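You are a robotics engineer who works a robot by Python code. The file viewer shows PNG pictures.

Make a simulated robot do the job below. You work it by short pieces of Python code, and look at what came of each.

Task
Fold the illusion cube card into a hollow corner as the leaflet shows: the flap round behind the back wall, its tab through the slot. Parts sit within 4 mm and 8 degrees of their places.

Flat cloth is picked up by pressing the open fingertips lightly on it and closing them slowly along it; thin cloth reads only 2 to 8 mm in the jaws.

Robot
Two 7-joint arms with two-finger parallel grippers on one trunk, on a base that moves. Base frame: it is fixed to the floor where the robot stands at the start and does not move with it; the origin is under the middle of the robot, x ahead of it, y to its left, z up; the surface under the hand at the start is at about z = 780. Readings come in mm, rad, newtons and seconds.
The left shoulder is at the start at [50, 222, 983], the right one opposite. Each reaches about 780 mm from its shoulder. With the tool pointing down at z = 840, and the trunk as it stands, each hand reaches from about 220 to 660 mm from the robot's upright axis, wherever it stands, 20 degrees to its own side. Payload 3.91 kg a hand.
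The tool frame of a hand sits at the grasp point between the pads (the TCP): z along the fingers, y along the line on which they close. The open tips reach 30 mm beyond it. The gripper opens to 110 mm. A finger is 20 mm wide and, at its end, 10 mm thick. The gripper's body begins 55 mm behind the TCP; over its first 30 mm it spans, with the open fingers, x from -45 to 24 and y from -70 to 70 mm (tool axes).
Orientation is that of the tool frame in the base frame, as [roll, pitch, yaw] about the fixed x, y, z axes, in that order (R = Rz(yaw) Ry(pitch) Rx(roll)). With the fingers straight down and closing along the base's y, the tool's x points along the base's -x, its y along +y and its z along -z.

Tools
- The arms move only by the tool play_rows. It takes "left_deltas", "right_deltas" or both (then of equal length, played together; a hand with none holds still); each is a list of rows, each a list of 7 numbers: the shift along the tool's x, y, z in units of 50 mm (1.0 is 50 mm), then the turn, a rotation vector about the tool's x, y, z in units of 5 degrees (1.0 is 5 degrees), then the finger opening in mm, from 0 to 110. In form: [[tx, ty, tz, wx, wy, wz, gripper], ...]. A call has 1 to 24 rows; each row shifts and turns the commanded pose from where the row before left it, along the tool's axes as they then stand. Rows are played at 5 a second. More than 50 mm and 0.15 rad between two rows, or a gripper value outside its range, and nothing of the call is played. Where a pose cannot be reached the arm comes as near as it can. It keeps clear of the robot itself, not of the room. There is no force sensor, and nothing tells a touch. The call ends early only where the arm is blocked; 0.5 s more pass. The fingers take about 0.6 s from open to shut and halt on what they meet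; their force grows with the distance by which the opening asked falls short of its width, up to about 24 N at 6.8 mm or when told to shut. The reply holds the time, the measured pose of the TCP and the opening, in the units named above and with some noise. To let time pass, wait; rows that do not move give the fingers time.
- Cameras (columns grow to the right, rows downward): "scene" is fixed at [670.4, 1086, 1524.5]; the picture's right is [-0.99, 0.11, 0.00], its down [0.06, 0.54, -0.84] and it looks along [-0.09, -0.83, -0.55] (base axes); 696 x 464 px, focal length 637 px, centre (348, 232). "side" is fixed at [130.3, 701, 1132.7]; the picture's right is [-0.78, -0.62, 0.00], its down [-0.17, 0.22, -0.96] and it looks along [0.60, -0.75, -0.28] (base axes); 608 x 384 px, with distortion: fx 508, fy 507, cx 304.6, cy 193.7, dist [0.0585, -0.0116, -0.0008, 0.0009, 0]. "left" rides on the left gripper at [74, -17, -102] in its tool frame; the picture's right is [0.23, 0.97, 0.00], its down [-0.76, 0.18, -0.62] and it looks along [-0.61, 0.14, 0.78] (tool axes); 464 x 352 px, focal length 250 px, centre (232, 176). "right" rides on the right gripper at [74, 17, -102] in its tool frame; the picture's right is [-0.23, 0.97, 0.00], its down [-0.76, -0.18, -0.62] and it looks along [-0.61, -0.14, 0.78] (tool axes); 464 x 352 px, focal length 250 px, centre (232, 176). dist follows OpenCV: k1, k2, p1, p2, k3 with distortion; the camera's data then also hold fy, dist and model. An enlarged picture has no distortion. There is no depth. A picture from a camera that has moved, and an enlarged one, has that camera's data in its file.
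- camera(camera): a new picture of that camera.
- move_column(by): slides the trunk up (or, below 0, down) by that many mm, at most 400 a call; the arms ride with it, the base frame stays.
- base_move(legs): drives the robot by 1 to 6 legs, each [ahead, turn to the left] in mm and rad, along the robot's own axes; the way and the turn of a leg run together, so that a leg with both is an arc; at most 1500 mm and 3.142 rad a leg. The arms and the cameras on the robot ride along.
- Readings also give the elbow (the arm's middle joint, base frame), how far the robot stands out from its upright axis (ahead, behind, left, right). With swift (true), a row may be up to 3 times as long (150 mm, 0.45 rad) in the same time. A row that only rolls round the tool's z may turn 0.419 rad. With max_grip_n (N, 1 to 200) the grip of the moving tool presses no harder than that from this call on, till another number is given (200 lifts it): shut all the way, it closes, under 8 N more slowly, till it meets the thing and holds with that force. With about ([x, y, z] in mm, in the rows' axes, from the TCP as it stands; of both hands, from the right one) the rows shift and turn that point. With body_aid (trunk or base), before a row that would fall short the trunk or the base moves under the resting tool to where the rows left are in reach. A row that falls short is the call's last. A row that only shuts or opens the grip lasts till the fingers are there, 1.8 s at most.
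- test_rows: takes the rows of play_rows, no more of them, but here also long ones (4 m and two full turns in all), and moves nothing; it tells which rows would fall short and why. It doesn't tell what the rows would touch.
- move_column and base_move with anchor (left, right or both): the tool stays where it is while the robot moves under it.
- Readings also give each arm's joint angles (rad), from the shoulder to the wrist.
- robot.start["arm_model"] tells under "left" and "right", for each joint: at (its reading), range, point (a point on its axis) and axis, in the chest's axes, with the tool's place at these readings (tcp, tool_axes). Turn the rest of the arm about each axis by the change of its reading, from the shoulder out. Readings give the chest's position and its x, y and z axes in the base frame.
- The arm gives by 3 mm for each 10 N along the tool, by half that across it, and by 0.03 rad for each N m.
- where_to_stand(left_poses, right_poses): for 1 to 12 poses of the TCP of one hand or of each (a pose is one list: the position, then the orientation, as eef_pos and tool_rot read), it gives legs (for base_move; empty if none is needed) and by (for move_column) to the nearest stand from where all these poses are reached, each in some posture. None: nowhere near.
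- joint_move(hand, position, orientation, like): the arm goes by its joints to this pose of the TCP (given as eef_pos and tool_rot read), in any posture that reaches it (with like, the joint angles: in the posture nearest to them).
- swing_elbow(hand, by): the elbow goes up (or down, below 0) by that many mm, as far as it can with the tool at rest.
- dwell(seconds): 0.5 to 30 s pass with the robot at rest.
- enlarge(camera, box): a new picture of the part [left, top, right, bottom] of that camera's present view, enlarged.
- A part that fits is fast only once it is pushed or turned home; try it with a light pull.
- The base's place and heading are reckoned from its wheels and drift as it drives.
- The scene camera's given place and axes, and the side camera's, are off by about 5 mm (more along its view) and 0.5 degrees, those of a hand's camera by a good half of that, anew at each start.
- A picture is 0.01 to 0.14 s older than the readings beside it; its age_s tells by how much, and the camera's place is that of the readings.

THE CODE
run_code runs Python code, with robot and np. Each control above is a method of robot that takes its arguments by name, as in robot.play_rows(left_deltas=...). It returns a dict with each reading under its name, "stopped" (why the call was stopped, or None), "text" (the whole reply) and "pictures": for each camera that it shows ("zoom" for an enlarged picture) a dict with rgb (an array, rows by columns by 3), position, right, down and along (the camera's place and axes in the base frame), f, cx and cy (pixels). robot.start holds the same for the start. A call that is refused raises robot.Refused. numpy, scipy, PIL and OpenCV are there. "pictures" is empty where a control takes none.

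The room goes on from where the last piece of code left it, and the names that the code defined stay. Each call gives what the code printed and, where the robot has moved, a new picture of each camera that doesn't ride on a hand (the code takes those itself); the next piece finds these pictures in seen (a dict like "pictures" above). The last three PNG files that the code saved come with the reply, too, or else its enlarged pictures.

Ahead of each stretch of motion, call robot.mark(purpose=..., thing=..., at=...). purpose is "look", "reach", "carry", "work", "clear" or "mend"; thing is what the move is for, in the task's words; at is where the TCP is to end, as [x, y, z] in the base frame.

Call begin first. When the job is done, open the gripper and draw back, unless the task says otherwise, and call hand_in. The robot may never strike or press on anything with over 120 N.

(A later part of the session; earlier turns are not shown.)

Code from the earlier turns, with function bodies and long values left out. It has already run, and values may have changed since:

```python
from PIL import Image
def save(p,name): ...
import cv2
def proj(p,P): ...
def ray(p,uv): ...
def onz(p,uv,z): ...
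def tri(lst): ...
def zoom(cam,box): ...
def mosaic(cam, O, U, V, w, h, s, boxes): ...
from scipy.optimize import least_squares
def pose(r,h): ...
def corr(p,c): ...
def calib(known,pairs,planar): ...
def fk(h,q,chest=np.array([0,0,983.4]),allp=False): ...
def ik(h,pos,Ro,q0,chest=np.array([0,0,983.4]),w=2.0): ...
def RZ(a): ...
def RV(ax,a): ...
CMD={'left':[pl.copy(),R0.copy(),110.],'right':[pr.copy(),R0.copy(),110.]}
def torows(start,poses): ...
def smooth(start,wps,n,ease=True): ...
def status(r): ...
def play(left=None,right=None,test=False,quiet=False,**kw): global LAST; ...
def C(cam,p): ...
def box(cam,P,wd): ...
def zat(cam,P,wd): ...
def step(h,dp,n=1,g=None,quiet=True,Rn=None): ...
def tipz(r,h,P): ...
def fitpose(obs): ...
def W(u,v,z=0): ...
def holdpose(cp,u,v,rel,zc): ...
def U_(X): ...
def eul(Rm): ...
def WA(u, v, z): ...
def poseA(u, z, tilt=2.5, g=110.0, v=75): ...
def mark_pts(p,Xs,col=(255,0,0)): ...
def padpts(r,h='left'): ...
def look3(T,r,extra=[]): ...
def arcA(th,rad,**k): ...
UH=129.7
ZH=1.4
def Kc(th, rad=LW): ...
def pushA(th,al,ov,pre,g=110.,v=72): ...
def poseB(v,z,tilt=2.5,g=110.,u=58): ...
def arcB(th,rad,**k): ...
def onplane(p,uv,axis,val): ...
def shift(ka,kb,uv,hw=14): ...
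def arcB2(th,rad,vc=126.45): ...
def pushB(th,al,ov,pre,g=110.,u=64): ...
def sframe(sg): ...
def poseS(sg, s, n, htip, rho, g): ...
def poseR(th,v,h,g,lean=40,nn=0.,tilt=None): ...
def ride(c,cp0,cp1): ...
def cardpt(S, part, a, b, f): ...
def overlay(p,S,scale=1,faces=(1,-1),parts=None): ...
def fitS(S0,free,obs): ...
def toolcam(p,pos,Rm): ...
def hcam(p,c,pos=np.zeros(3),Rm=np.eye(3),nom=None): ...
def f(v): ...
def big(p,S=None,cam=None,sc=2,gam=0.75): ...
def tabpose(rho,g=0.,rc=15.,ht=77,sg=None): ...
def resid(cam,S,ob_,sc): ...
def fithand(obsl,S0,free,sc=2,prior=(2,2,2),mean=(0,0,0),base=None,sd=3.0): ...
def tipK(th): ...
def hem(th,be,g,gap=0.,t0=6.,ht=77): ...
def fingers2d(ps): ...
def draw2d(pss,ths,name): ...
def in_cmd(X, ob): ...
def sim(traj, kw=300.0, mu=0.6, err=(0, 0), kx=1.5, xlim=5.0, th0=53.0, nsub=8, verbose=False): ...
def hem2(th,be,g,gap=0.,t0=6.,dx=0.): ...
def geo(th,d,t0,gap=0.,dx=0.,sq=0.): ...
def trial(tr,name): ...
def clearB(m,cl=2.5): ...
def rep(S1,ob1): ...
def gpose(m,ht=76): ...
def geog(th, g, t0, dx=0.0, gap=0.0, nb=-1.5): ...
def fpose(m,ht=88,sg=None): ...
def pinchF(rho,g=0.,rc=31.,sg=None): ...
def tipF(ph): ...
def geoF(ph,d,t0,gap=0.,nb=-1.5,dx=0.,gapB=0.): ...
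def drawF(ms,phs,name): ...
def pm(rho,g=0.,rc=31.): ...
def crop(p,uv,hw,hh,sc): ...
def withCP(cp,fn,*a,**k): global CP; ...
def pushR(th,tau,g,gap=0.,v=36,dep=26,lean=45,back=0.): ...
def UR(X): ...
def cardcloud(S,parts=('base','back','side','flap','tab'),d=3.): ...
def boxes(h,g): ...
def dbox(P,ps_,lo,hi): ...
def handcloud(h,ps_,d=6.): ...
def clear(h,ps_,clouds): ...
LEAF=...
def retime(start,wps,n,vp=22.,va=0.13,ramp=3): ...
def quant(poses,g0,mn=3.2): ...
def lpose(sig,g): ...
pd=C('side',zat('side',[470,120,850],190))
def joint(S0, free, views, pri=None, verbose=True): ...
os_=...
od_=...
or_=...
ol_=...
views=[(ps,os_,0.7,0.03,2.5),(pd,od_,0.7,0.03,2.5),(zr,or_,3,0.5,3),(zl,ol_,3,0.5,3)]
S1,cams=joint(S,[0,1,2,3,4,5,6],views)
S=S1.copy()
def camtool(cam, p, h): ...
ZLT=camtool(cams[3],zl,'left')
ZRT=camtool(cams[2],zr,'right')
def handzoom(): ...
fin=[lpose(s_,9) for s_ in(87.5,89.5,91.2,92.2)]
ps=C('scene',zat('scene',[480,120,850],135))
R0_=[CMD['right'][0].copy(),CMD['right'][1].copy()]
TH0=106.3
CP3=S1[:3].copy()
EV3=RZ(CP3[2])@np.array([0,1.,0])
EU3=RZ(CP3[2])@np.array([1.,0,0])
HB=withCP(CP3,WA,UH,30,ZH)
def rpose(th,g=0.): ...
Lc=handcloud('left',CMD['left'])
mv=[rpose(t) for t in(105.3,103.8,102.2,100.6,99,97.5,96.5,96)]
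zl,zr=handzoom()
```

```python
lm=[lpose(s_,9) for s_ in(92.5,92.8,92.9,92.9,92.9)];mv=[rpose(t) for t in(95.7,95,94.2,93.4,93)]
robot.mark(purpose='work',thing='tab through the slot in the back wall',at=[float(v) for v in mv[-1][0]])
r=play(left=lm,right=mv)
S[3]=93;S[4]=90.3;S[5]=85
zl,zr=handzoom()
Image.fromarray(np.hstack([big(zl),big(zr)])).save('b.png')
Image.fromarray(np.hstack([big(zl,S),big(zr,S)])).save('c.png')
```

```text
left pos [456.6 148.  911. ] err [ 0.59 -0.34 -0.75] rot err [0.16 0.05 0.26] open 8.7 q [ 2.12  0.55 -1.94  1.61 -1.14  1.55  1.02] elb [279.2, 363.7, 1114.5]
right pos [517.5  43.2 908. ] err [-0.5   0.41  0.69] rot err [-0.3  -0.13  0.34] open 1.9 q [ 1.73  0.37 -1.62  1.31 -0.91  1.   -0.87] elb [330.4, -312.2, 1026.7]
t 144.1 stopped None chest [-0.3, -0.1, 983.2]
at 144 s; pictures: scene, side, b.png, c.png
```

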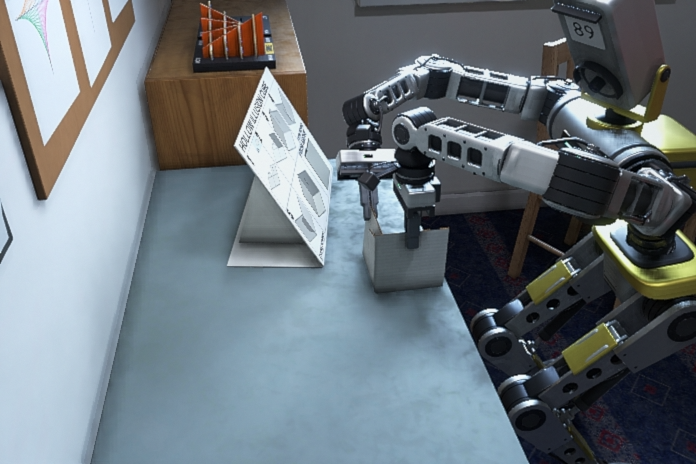

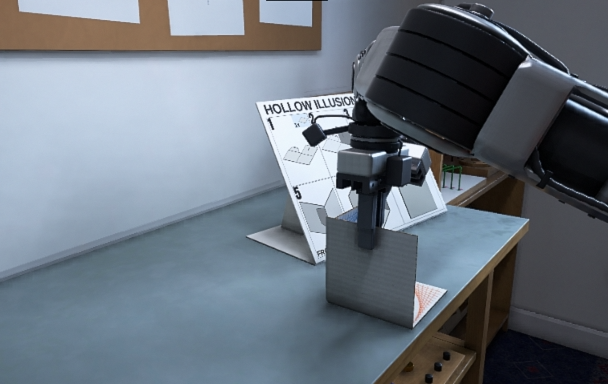

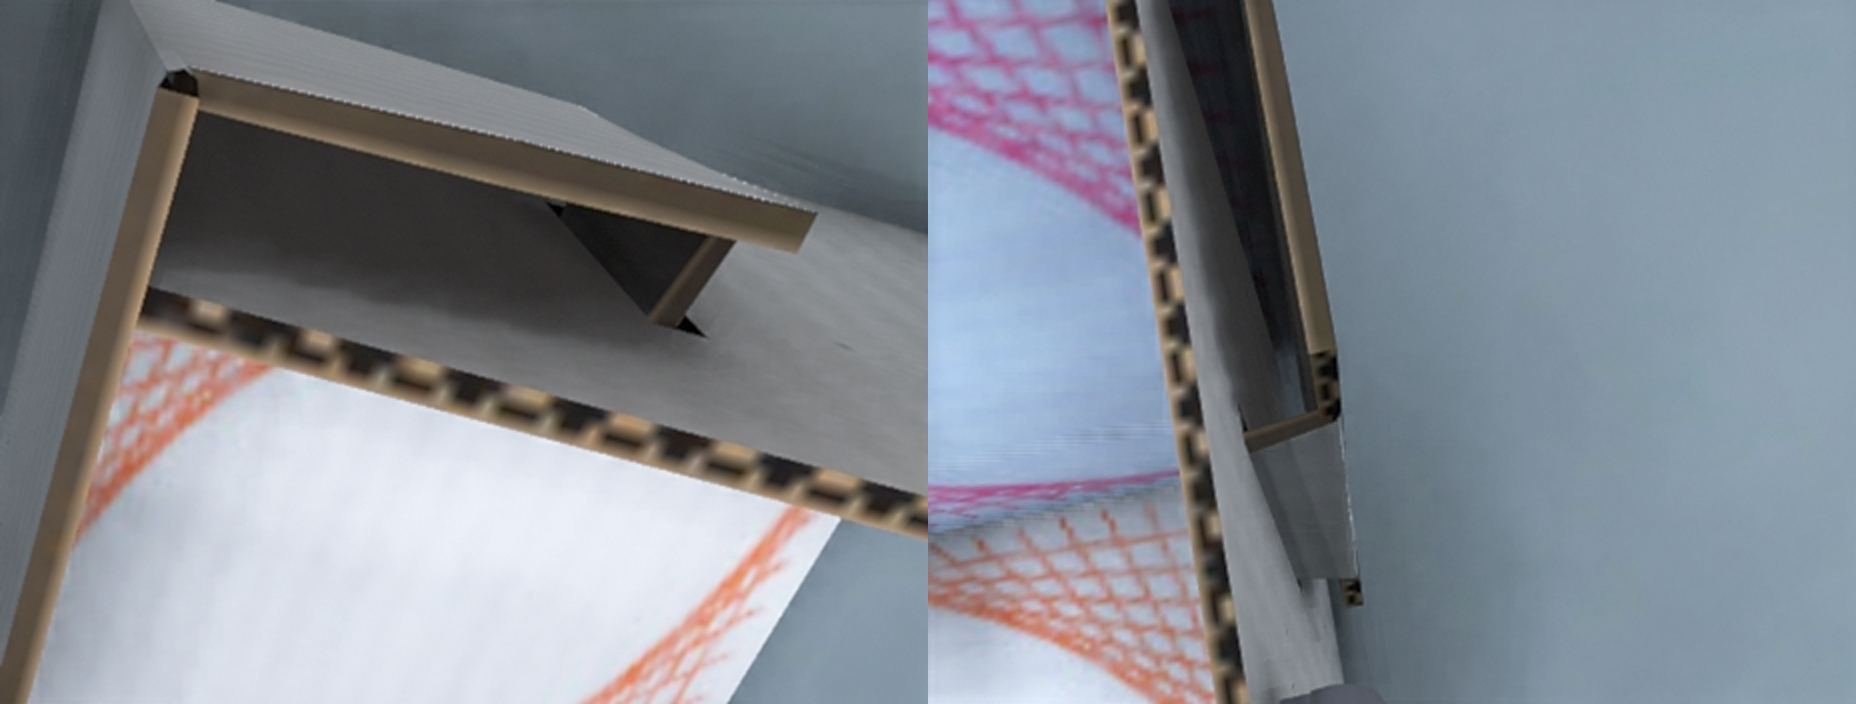

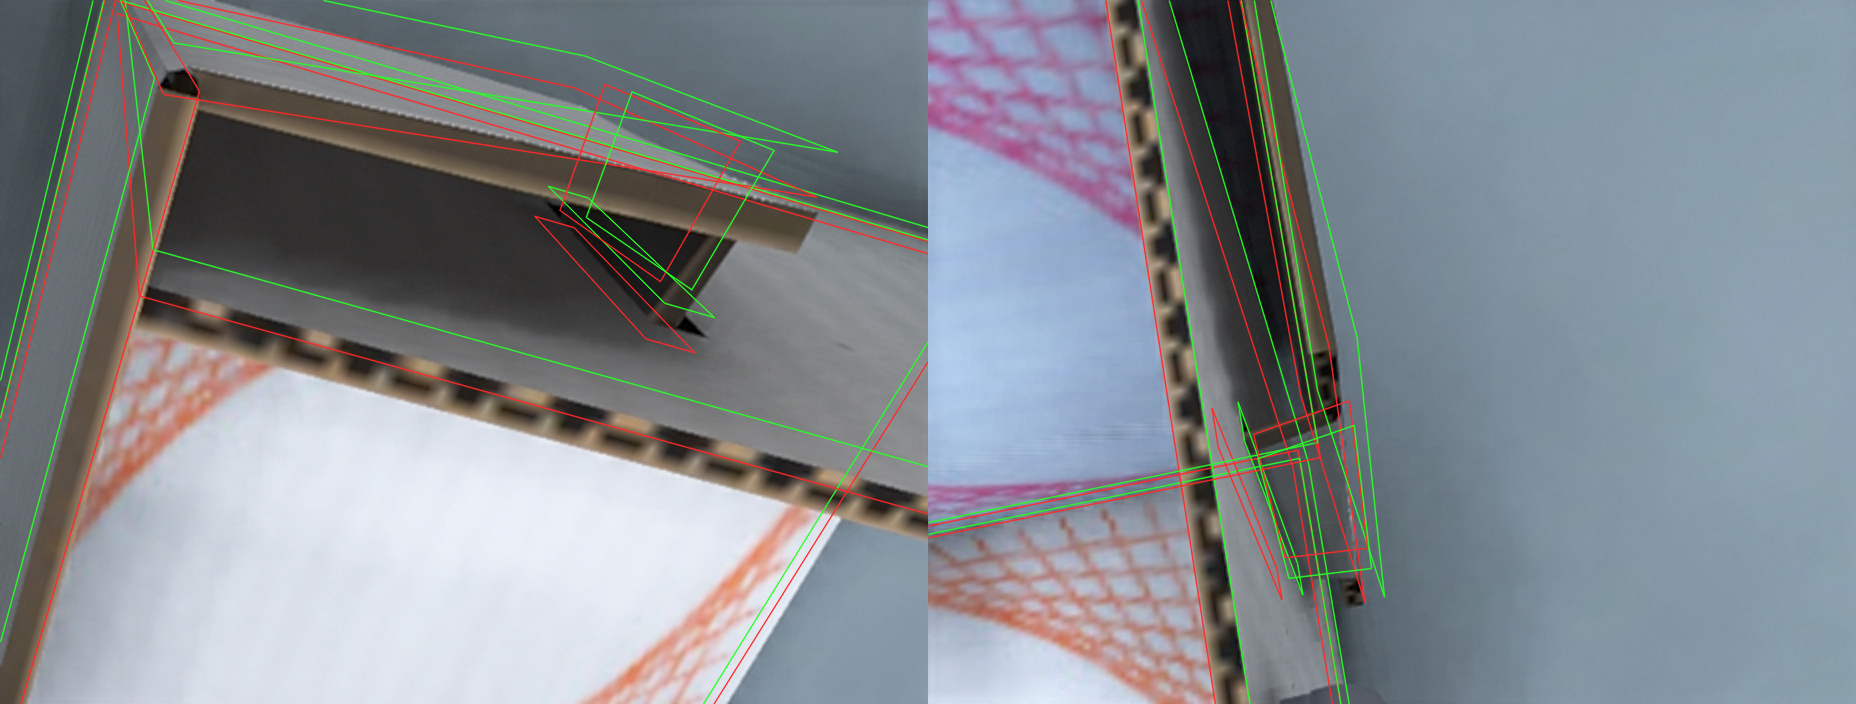

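```python
mv=[rpose(t) for t in(92.4,91.5,90.7,90.1,89.8)]
robot.mark(purpose='work',thing='tab through the slot in the back wall',at=[float(v) for v in mv[-1][0]])
r=play(right=mv)
S[3]=90.3;S[4]=90.3;S[5]=89
zl,zr=handzoom()
Image.fromarray(np.hstack([big(zl),big(zr)])).save('b.png')
Image.fromarray(np.hstack([big(zl,S),big(zr,S)])).save('c.png')
ps=C('scene',zat('scene',[480,120,850],135));Image.fromarray(big(ps)).save('a.png')
```

```text
left pos [456.6 148.1 910.8] err [ 0.59 -0.24 -0.95] rot err [0.16 0.05 0.26] open 8.7 q [ 2.12  0.55 -1.94  1.61 -1.14  1.55  1.02] elb [279.2, 363.7, 1114.5]
right pos [525.3  43.1 908.9] err [ 0.35 -0.1   1.4 ] rot err [-0.28 -0.07  0.32] open 1.9 q [ 1.72  0.33 -1.61  1.21 -0.87  1.08 -0.9 ] elb [338.0, -298.6, 1024.4]
t 145.3 stopped None chest [-0.3, -0.1, 983.2]
at 145 s; pictures: scene, side, b.png, c.png, a.png
```

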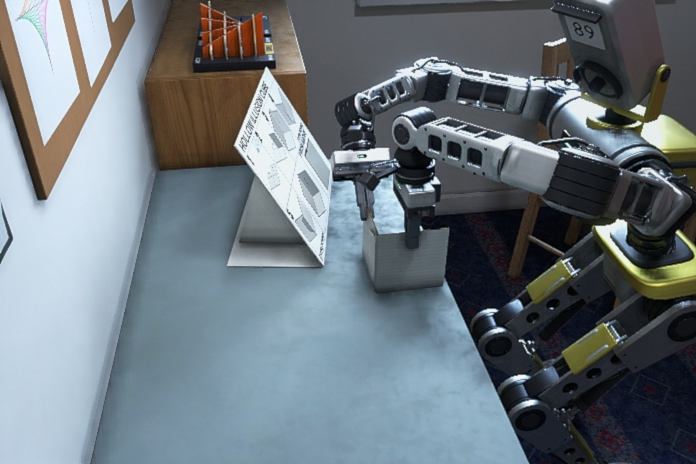

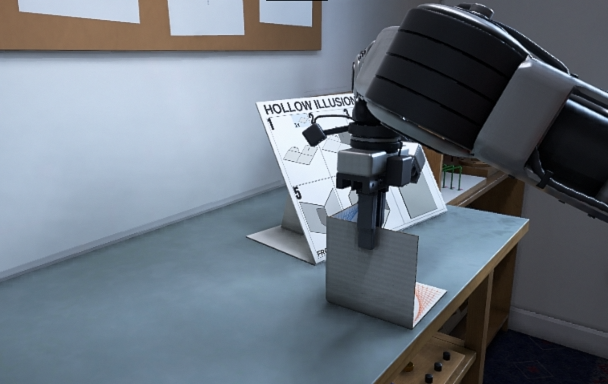

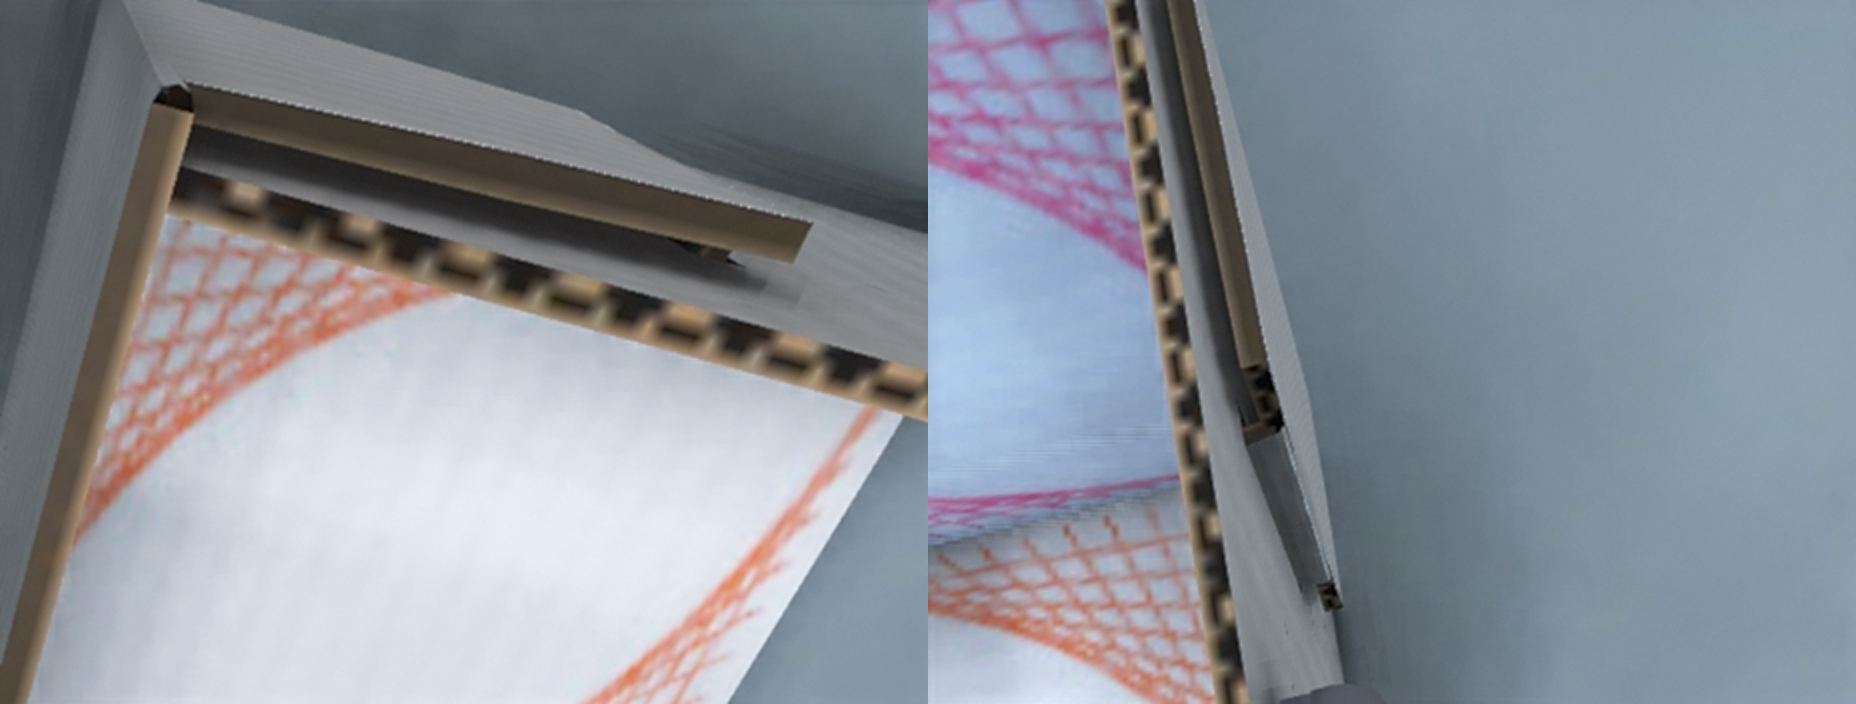

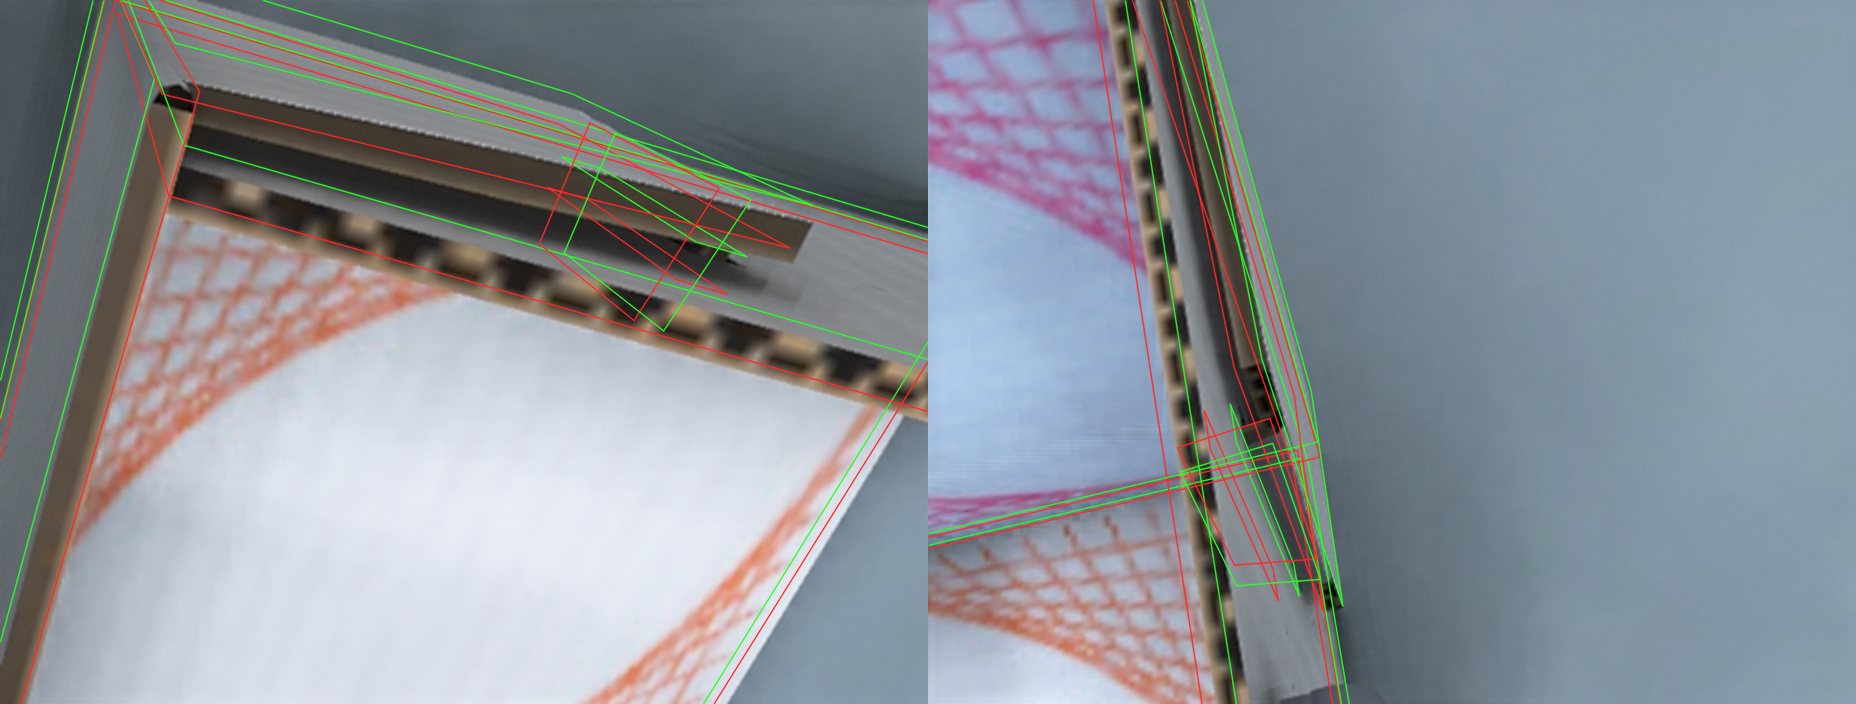

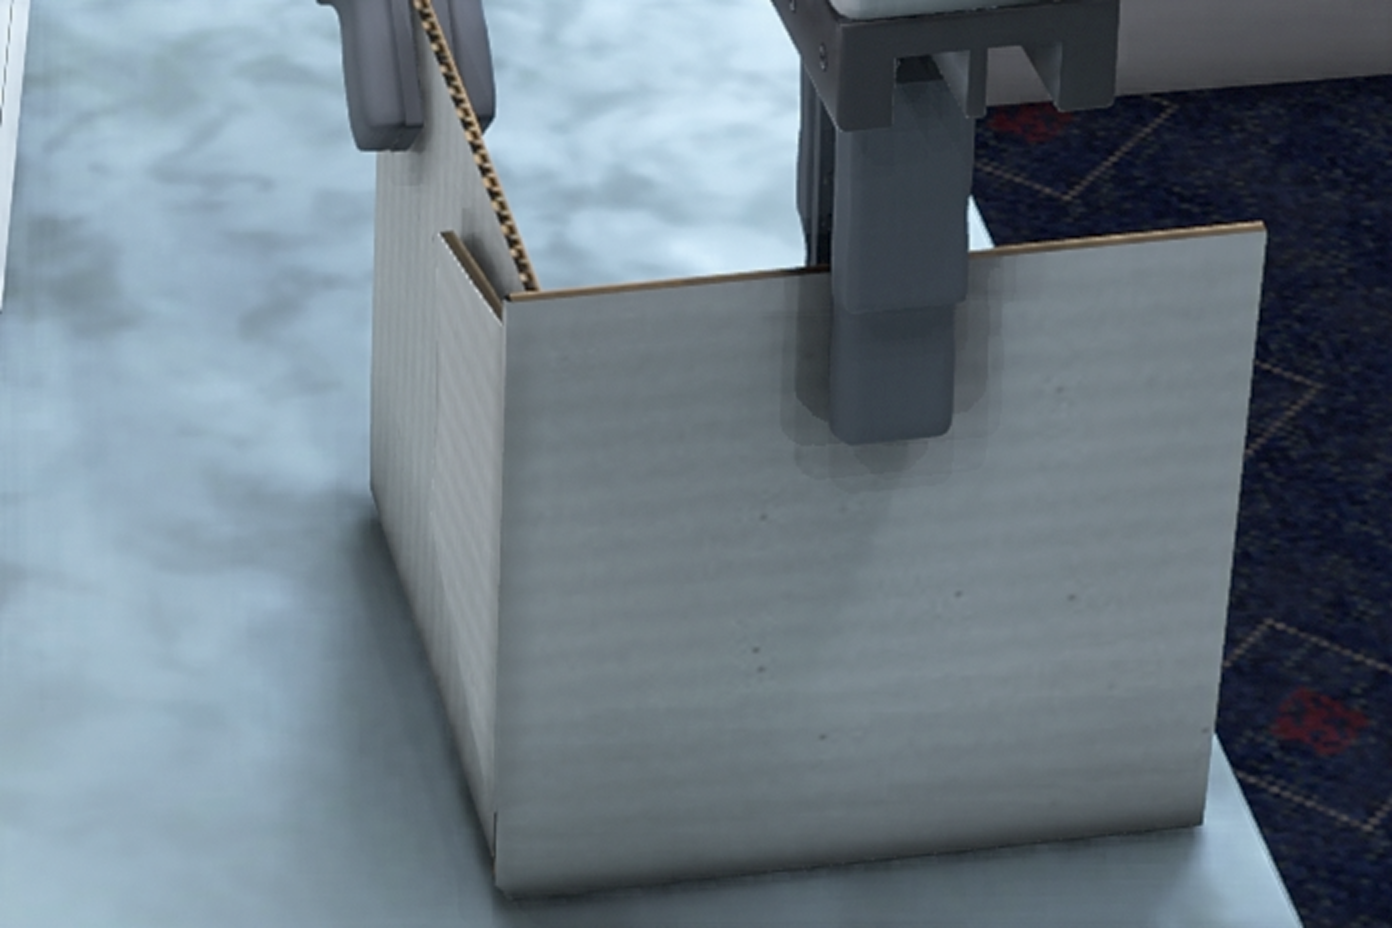

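```python
mv=[rpose(t) for t in(89.4,89.1)]
robot.mark(purpose='work',thing='tab through the slot in the back wall',at=[float(v) for v in mv[-1][0]])
r=play(right=mv,quiet=True)
zl0,zr0=handzoom()
lm=[lpose(s_,9) for s_ in(92.4,91.7,91.1,90.7)]
robot.mark(purpose='work',thing='side wall of the illusion cube card (test that the tab holds)',at=[float(v) for v in lm[-1][0]])
r=play(left=lm)
zl,zr=handzoom()
Image.fromarray(np.hstack([big(zl0),big(zr0)])).save('a.png')
Image.fromarray(np.hstack([big(zl),big(zr)])).save('b.png')
pl_=robot.camera(camera='left')['pictures']['left']; pr_=robot.camera(camera='right')['pictures']['right']
Image.fromarray(np.hstack([big(pl_),big(pr_)])).save('c.png')
```

```text
left pos [455.4 152.  912.3] err [-0.29 -1.28  0.43] rot err [0.18 0.   0.05] open 8.8 q [ 2.11  0.59 -1.93  1.63 -1.13  1.53  1.  ] elb [274.9, 373.1, 1109.6]
right pos [528.5  43.2 907.6] err [ 2.03 -0.09  0.11] rot err [ 0.06 -0.01  0.42] open 1.9 q [ 1.71  0.32 -1.6   1.19 -0.86  1.09 -0.9 ] elb [334.5, -300.3, 1021.9]
t 146.9 stopped None chest [-0.3, -0.1, 983.2]
at 147 s; pictures: scene, side, a.png, b.png, c.png
```

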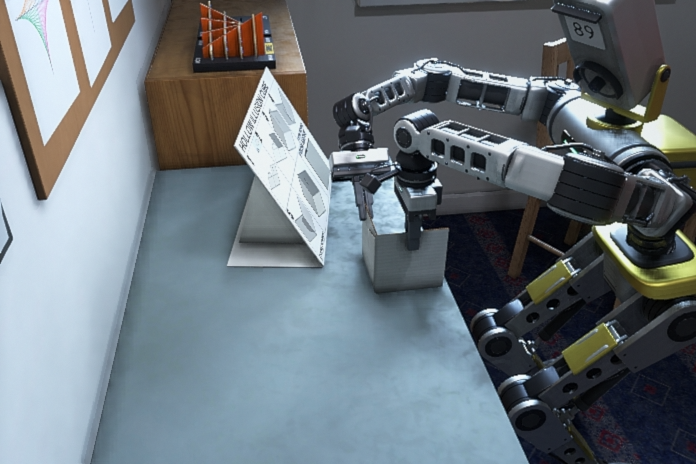

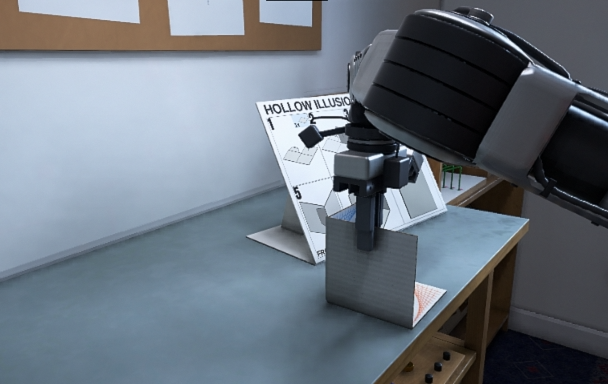

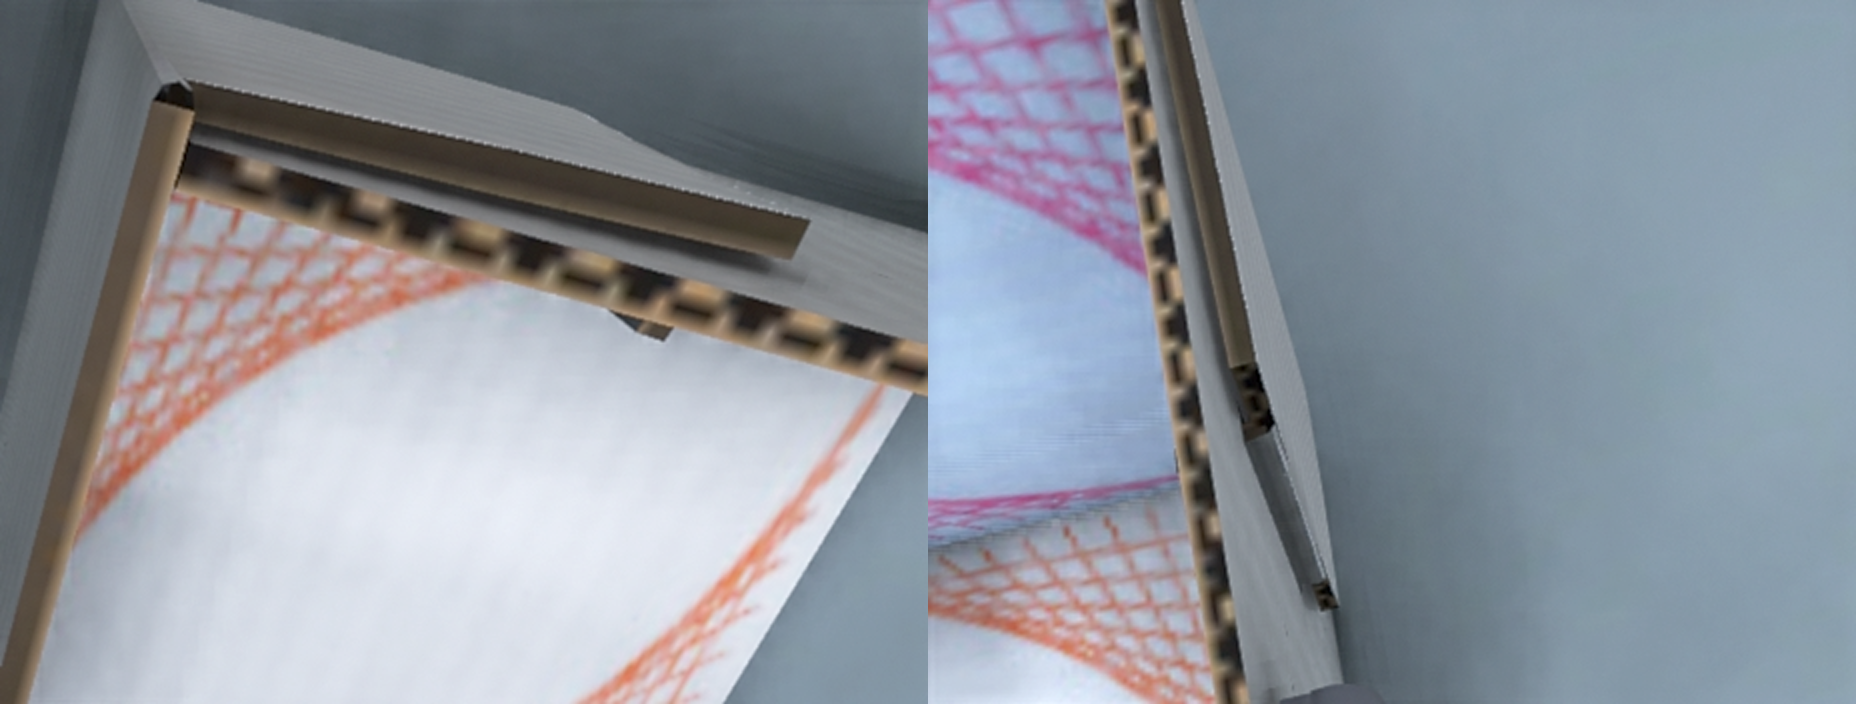

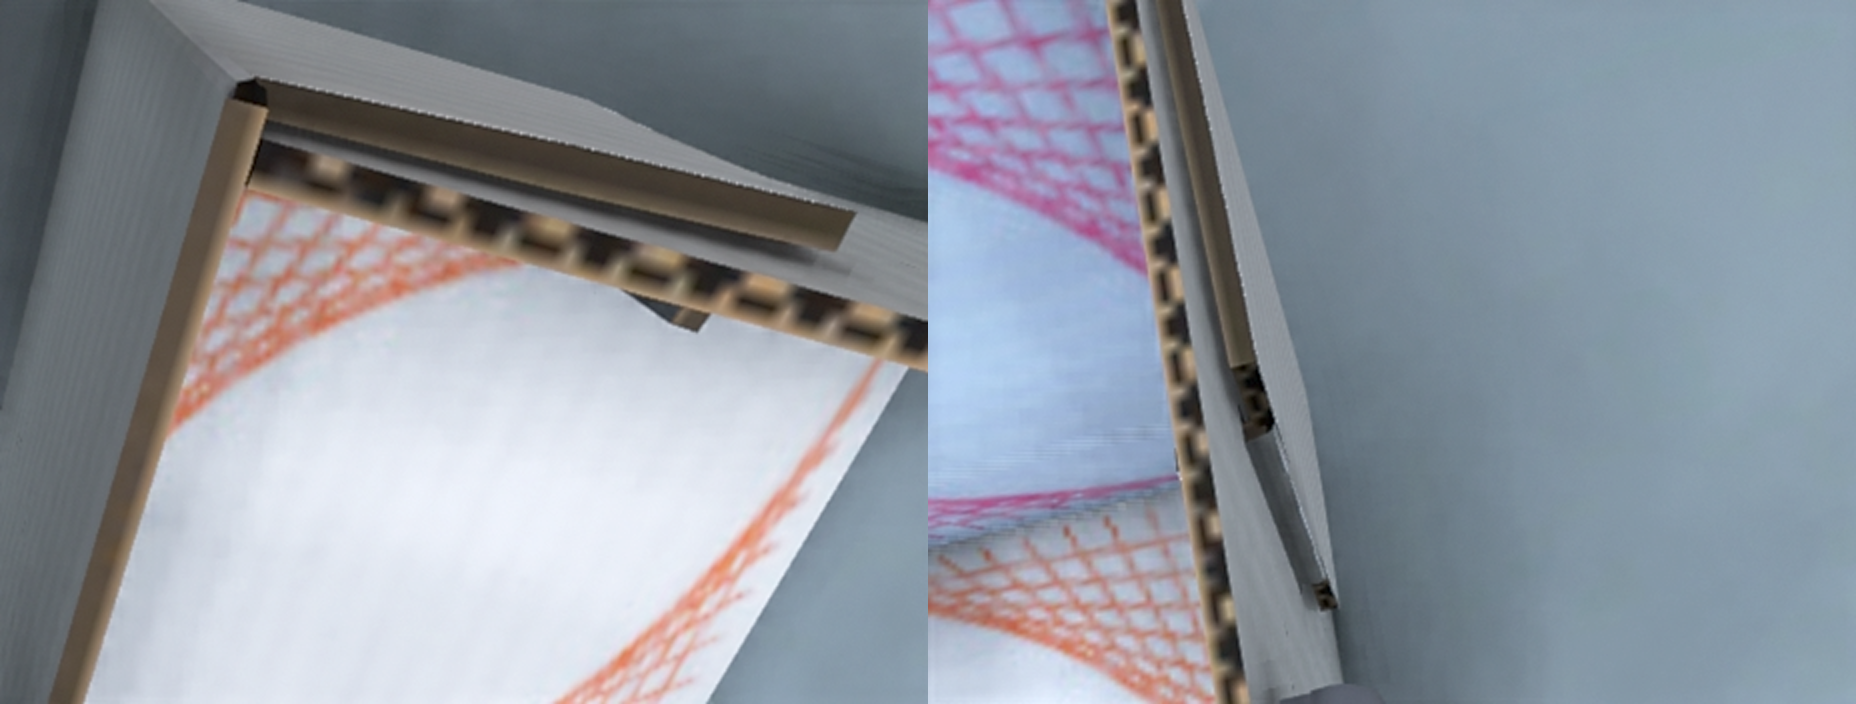

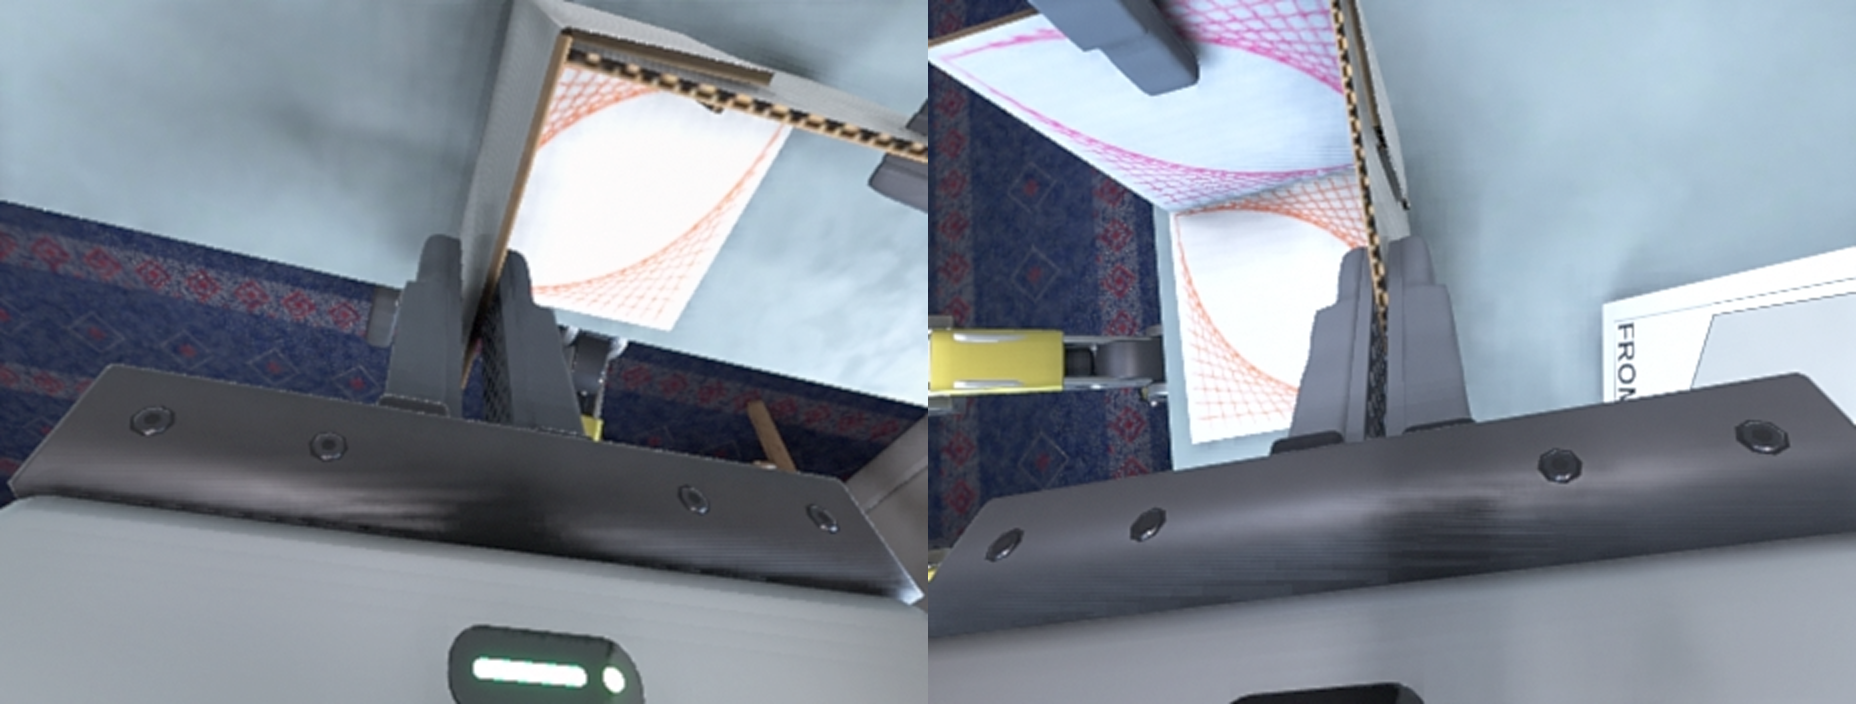

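```python
P,Rm=CMD['right'][0],CMD['right'][1]
wa=(P-58*Rm[:,2],Rm,40.);wb=(P-100*Rm[:,2]-65*EU3-15*EV3,Rm,40.)
out=[(P,Rm,40.)]+retime((P,Rm,40.),[wa,wb],9,vp=25,ramp=2)
S[3]=89.7;cl=cardcloud(S,('back','flap','side'));cl['L']=handcloud('left',CMD['left']);cl['leaf']=LEAF
for p_ in out: print(p_[0],clear('right',p_,cl))
robot.mark(purpose='clear',thing='back wall of the illusion cube card',at=[float(v) for v in wb[0]])
r=play(right=out)
zl=zoom('left',[240,0,400,121]);pr_=robot.camera(camera='right')['pictures']['right']
Image.fromarray(np.hstack([big(zl),big(pr_)])).save('b.png')
ps=C('scene',zat('scene',[480,120,850],135));Image.fromarray(big(ps)).save('a.png')
```

```text
[526.47  43.29 907.49] back:F- 19.1 | flap:f+ 39.9 | side:f- 85.9 | L:cam 45.5 | leaf:body 62.9
[527.36  37.93 913.47] back:f- 18.5 | flap:f+ 45.6 | side:f- 91.2 | L:cam 51.9 | leaf:body 64.4
[528.56  27.18 925.16] back:f- 18.1 | flap:f+ 58.5 | side:f- 102.0 | L:f- 61.2 | leaf:body 68.0
[529.17  13.17 939.22] back:f- 18.4 | flap:f+ 76.3 | side:f- 116.7 | L:f- 61.2 | leaf:body 72.8
[528.72  -1.92 951.6 ] back:f- 27.5 | flap:f+ 94.7 | side:f- 133.4 | L:f- 66.8 | leaf:body 77.6
[519.63 -16.14 961.93] back:f+ 37.3 | flap:f+ 110.4 | side:f+ 148.9 | L:f- 75.8 | leaf:body 89.0
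[505.01 -27.35 969.27] back:f+ 48.3 | flap:f+ 122.8 | side:f+ 160.5 | L:f- 84.7 | leaf:body 104.0
[488.42 -36.58 974.33] back:f+ 58.7 | flap:f+ 133.3 | side:f+ 169.8 | L:f- 92.5 | leaf:body 120.0
[474.4  -43.11 977.1 ] back:f+ 68.5 | flap:f+ 141.8 | side:f+ 176.1 | L:f+ 97.8 | leaf:body 132.8
[467.24 -46.17 978.09] back:f+ 73.9 | flap:f+ 146.2 | side:f+ 178.9 | L:f+ 100.4 | leaf:body 139.1
left pos [455.5 152.1 912.3] err [-0.19 -1.18  0.43] rot err [0.18 0.   0.16] open 8.8 q [ 2.12  0.59 -1.93  1.63 -1.13  1.54  1.  ] elb [275.5, 371.7, 1109.9]
right pos [467.6 -45.5 978.9] err [0.36 0.67 0.81] rot err [-0.04 -0.23 -0.24] open 40.2 q [ 1.86  0.67 -1.56  1.54 -0.81  1.18 -0.79] elb [285.5, -391.3, 1054.1]
t 149.6 stopped None chest [-0.4, -0.0, 981.7]
at 150 s; pictures: scene, side, b.png, a.png
```

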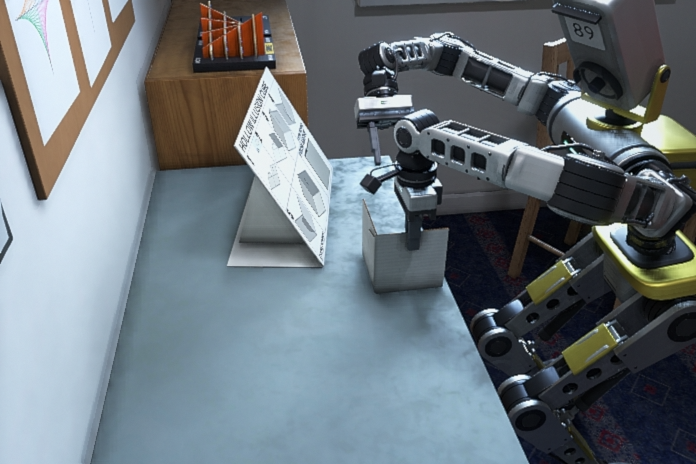

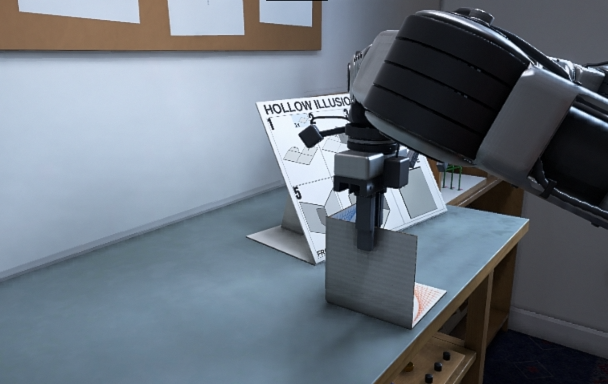

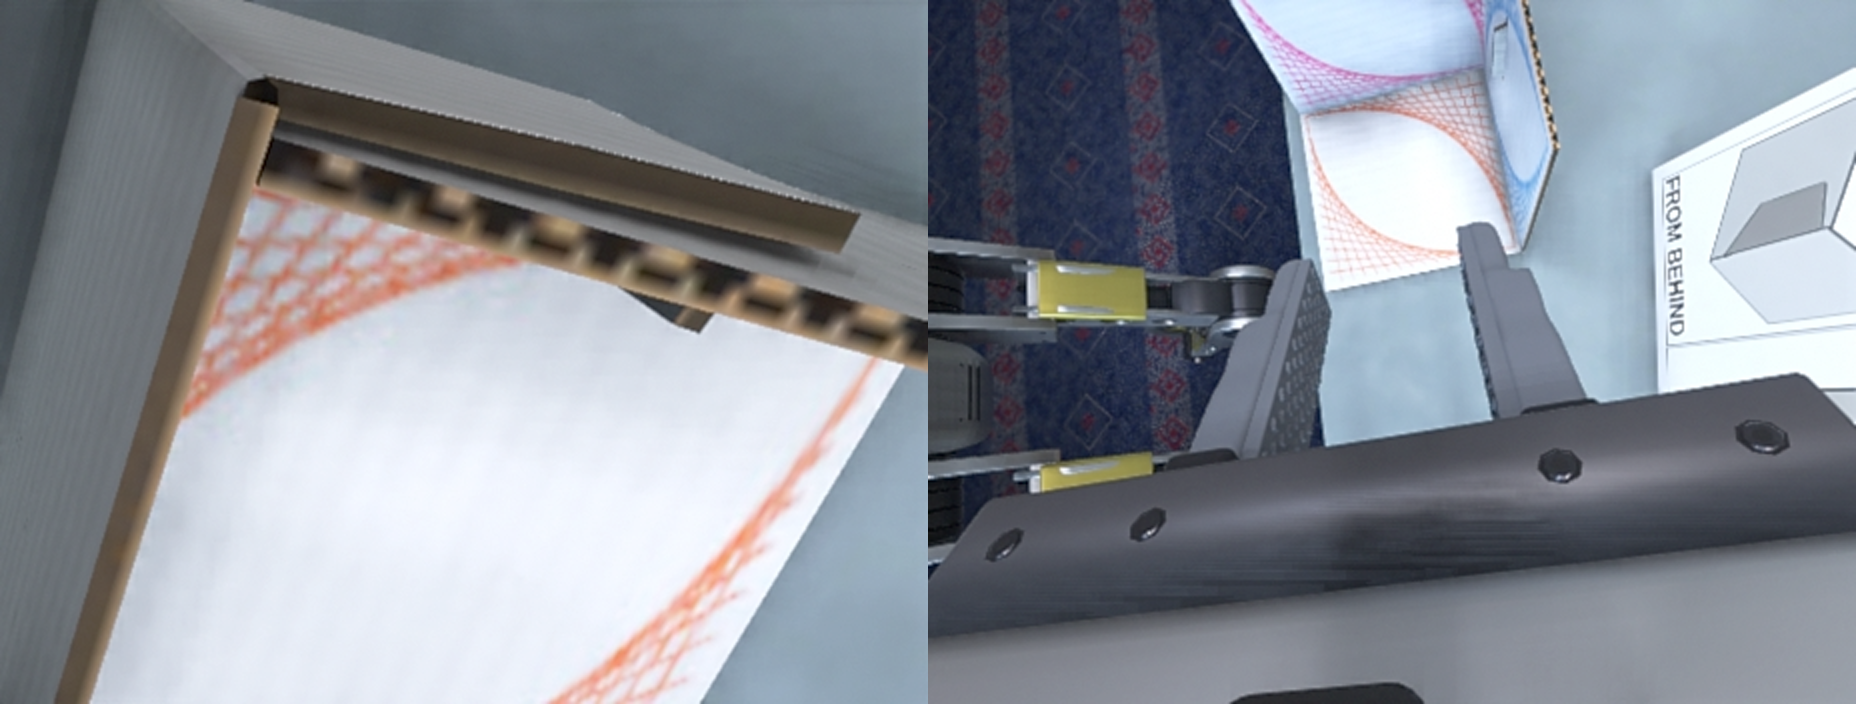

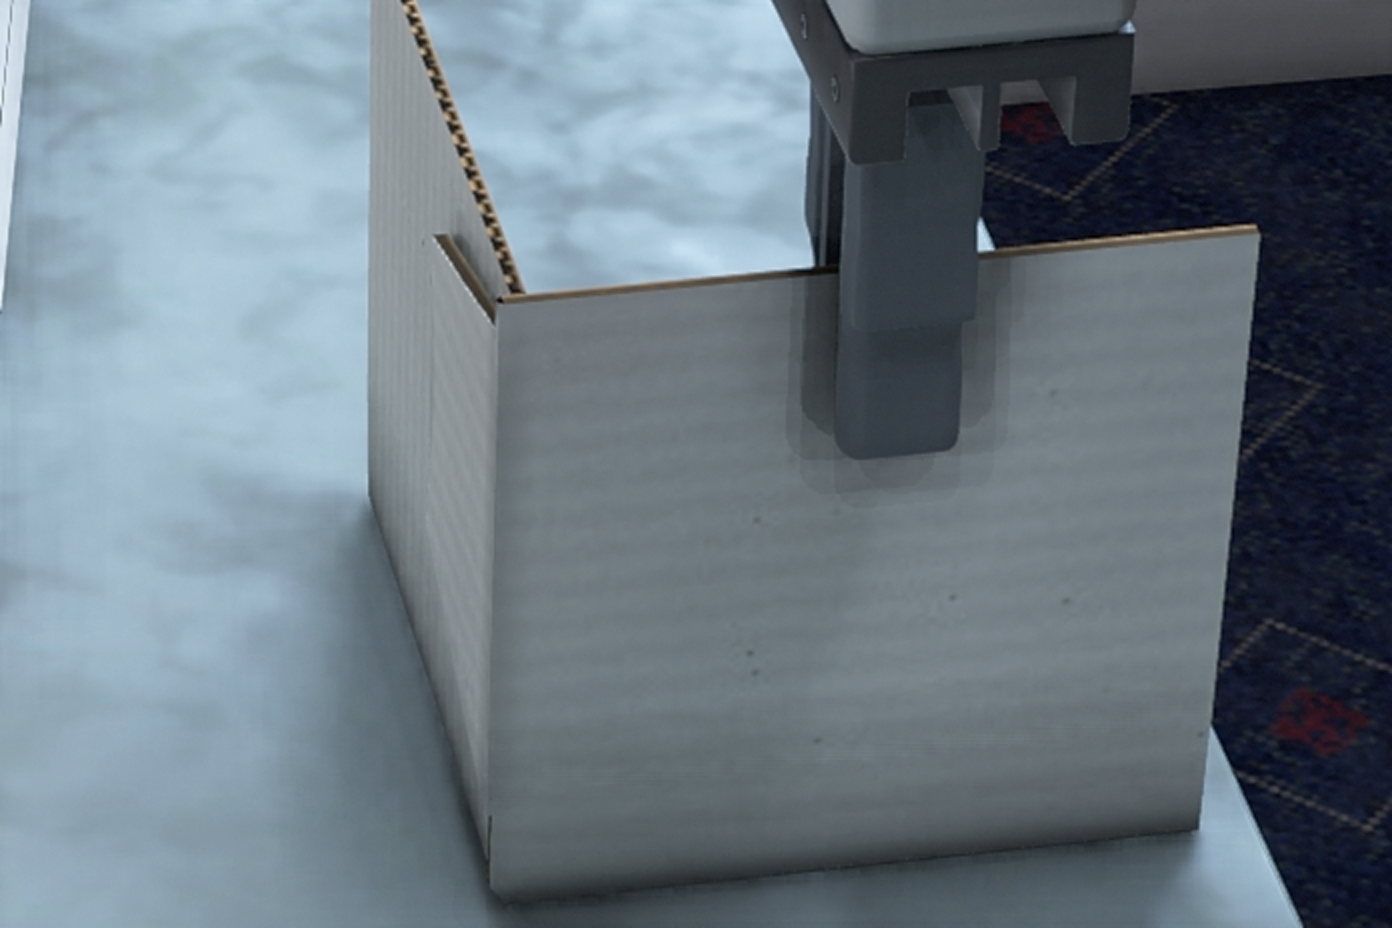

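```python
zl0=zoom('left',[260,0,420,121])
r=robot.dwell(seconds=4)
zl=zoom('left',[260,0,420,121]);zr=zoom('right',[240,0,330,68])
Image.fromarray(np.hstack([big(zl0),big(zl)])).save('b.png')
Image.fromarray(big(zr,gam=1.3)).save('c.png')
g0=cv2.cvtColor(zl0['rgb'],cv2.COLOR_RGB2GRAY).astype(np.float32);g1=cv2.cvtColor(zl['rgb'],cv2.COLOR_RGB2GRAY).astype(np.float32)
for nm,(x0,y0,x1,y1) in {'corner':(40,20,100,80),'flap tip':(335,90,385,135),'tab':(270,145,310,175)}.items():
    print(nm,cv2.phaseCorrelate(g0[y0:y1,x0:x1].copy(),g1[y0:y1,x0:x1].copy())[0])
```

```text
corner (-0.6509490330390513, -0.575062865844707)
flap tip (-0.5025042294848134, -0.03736969873382634)
tab (-0.5705780697283522, -0.34894082438335694)
at 154 s; pictures: scene, side, b.png, c.png
```

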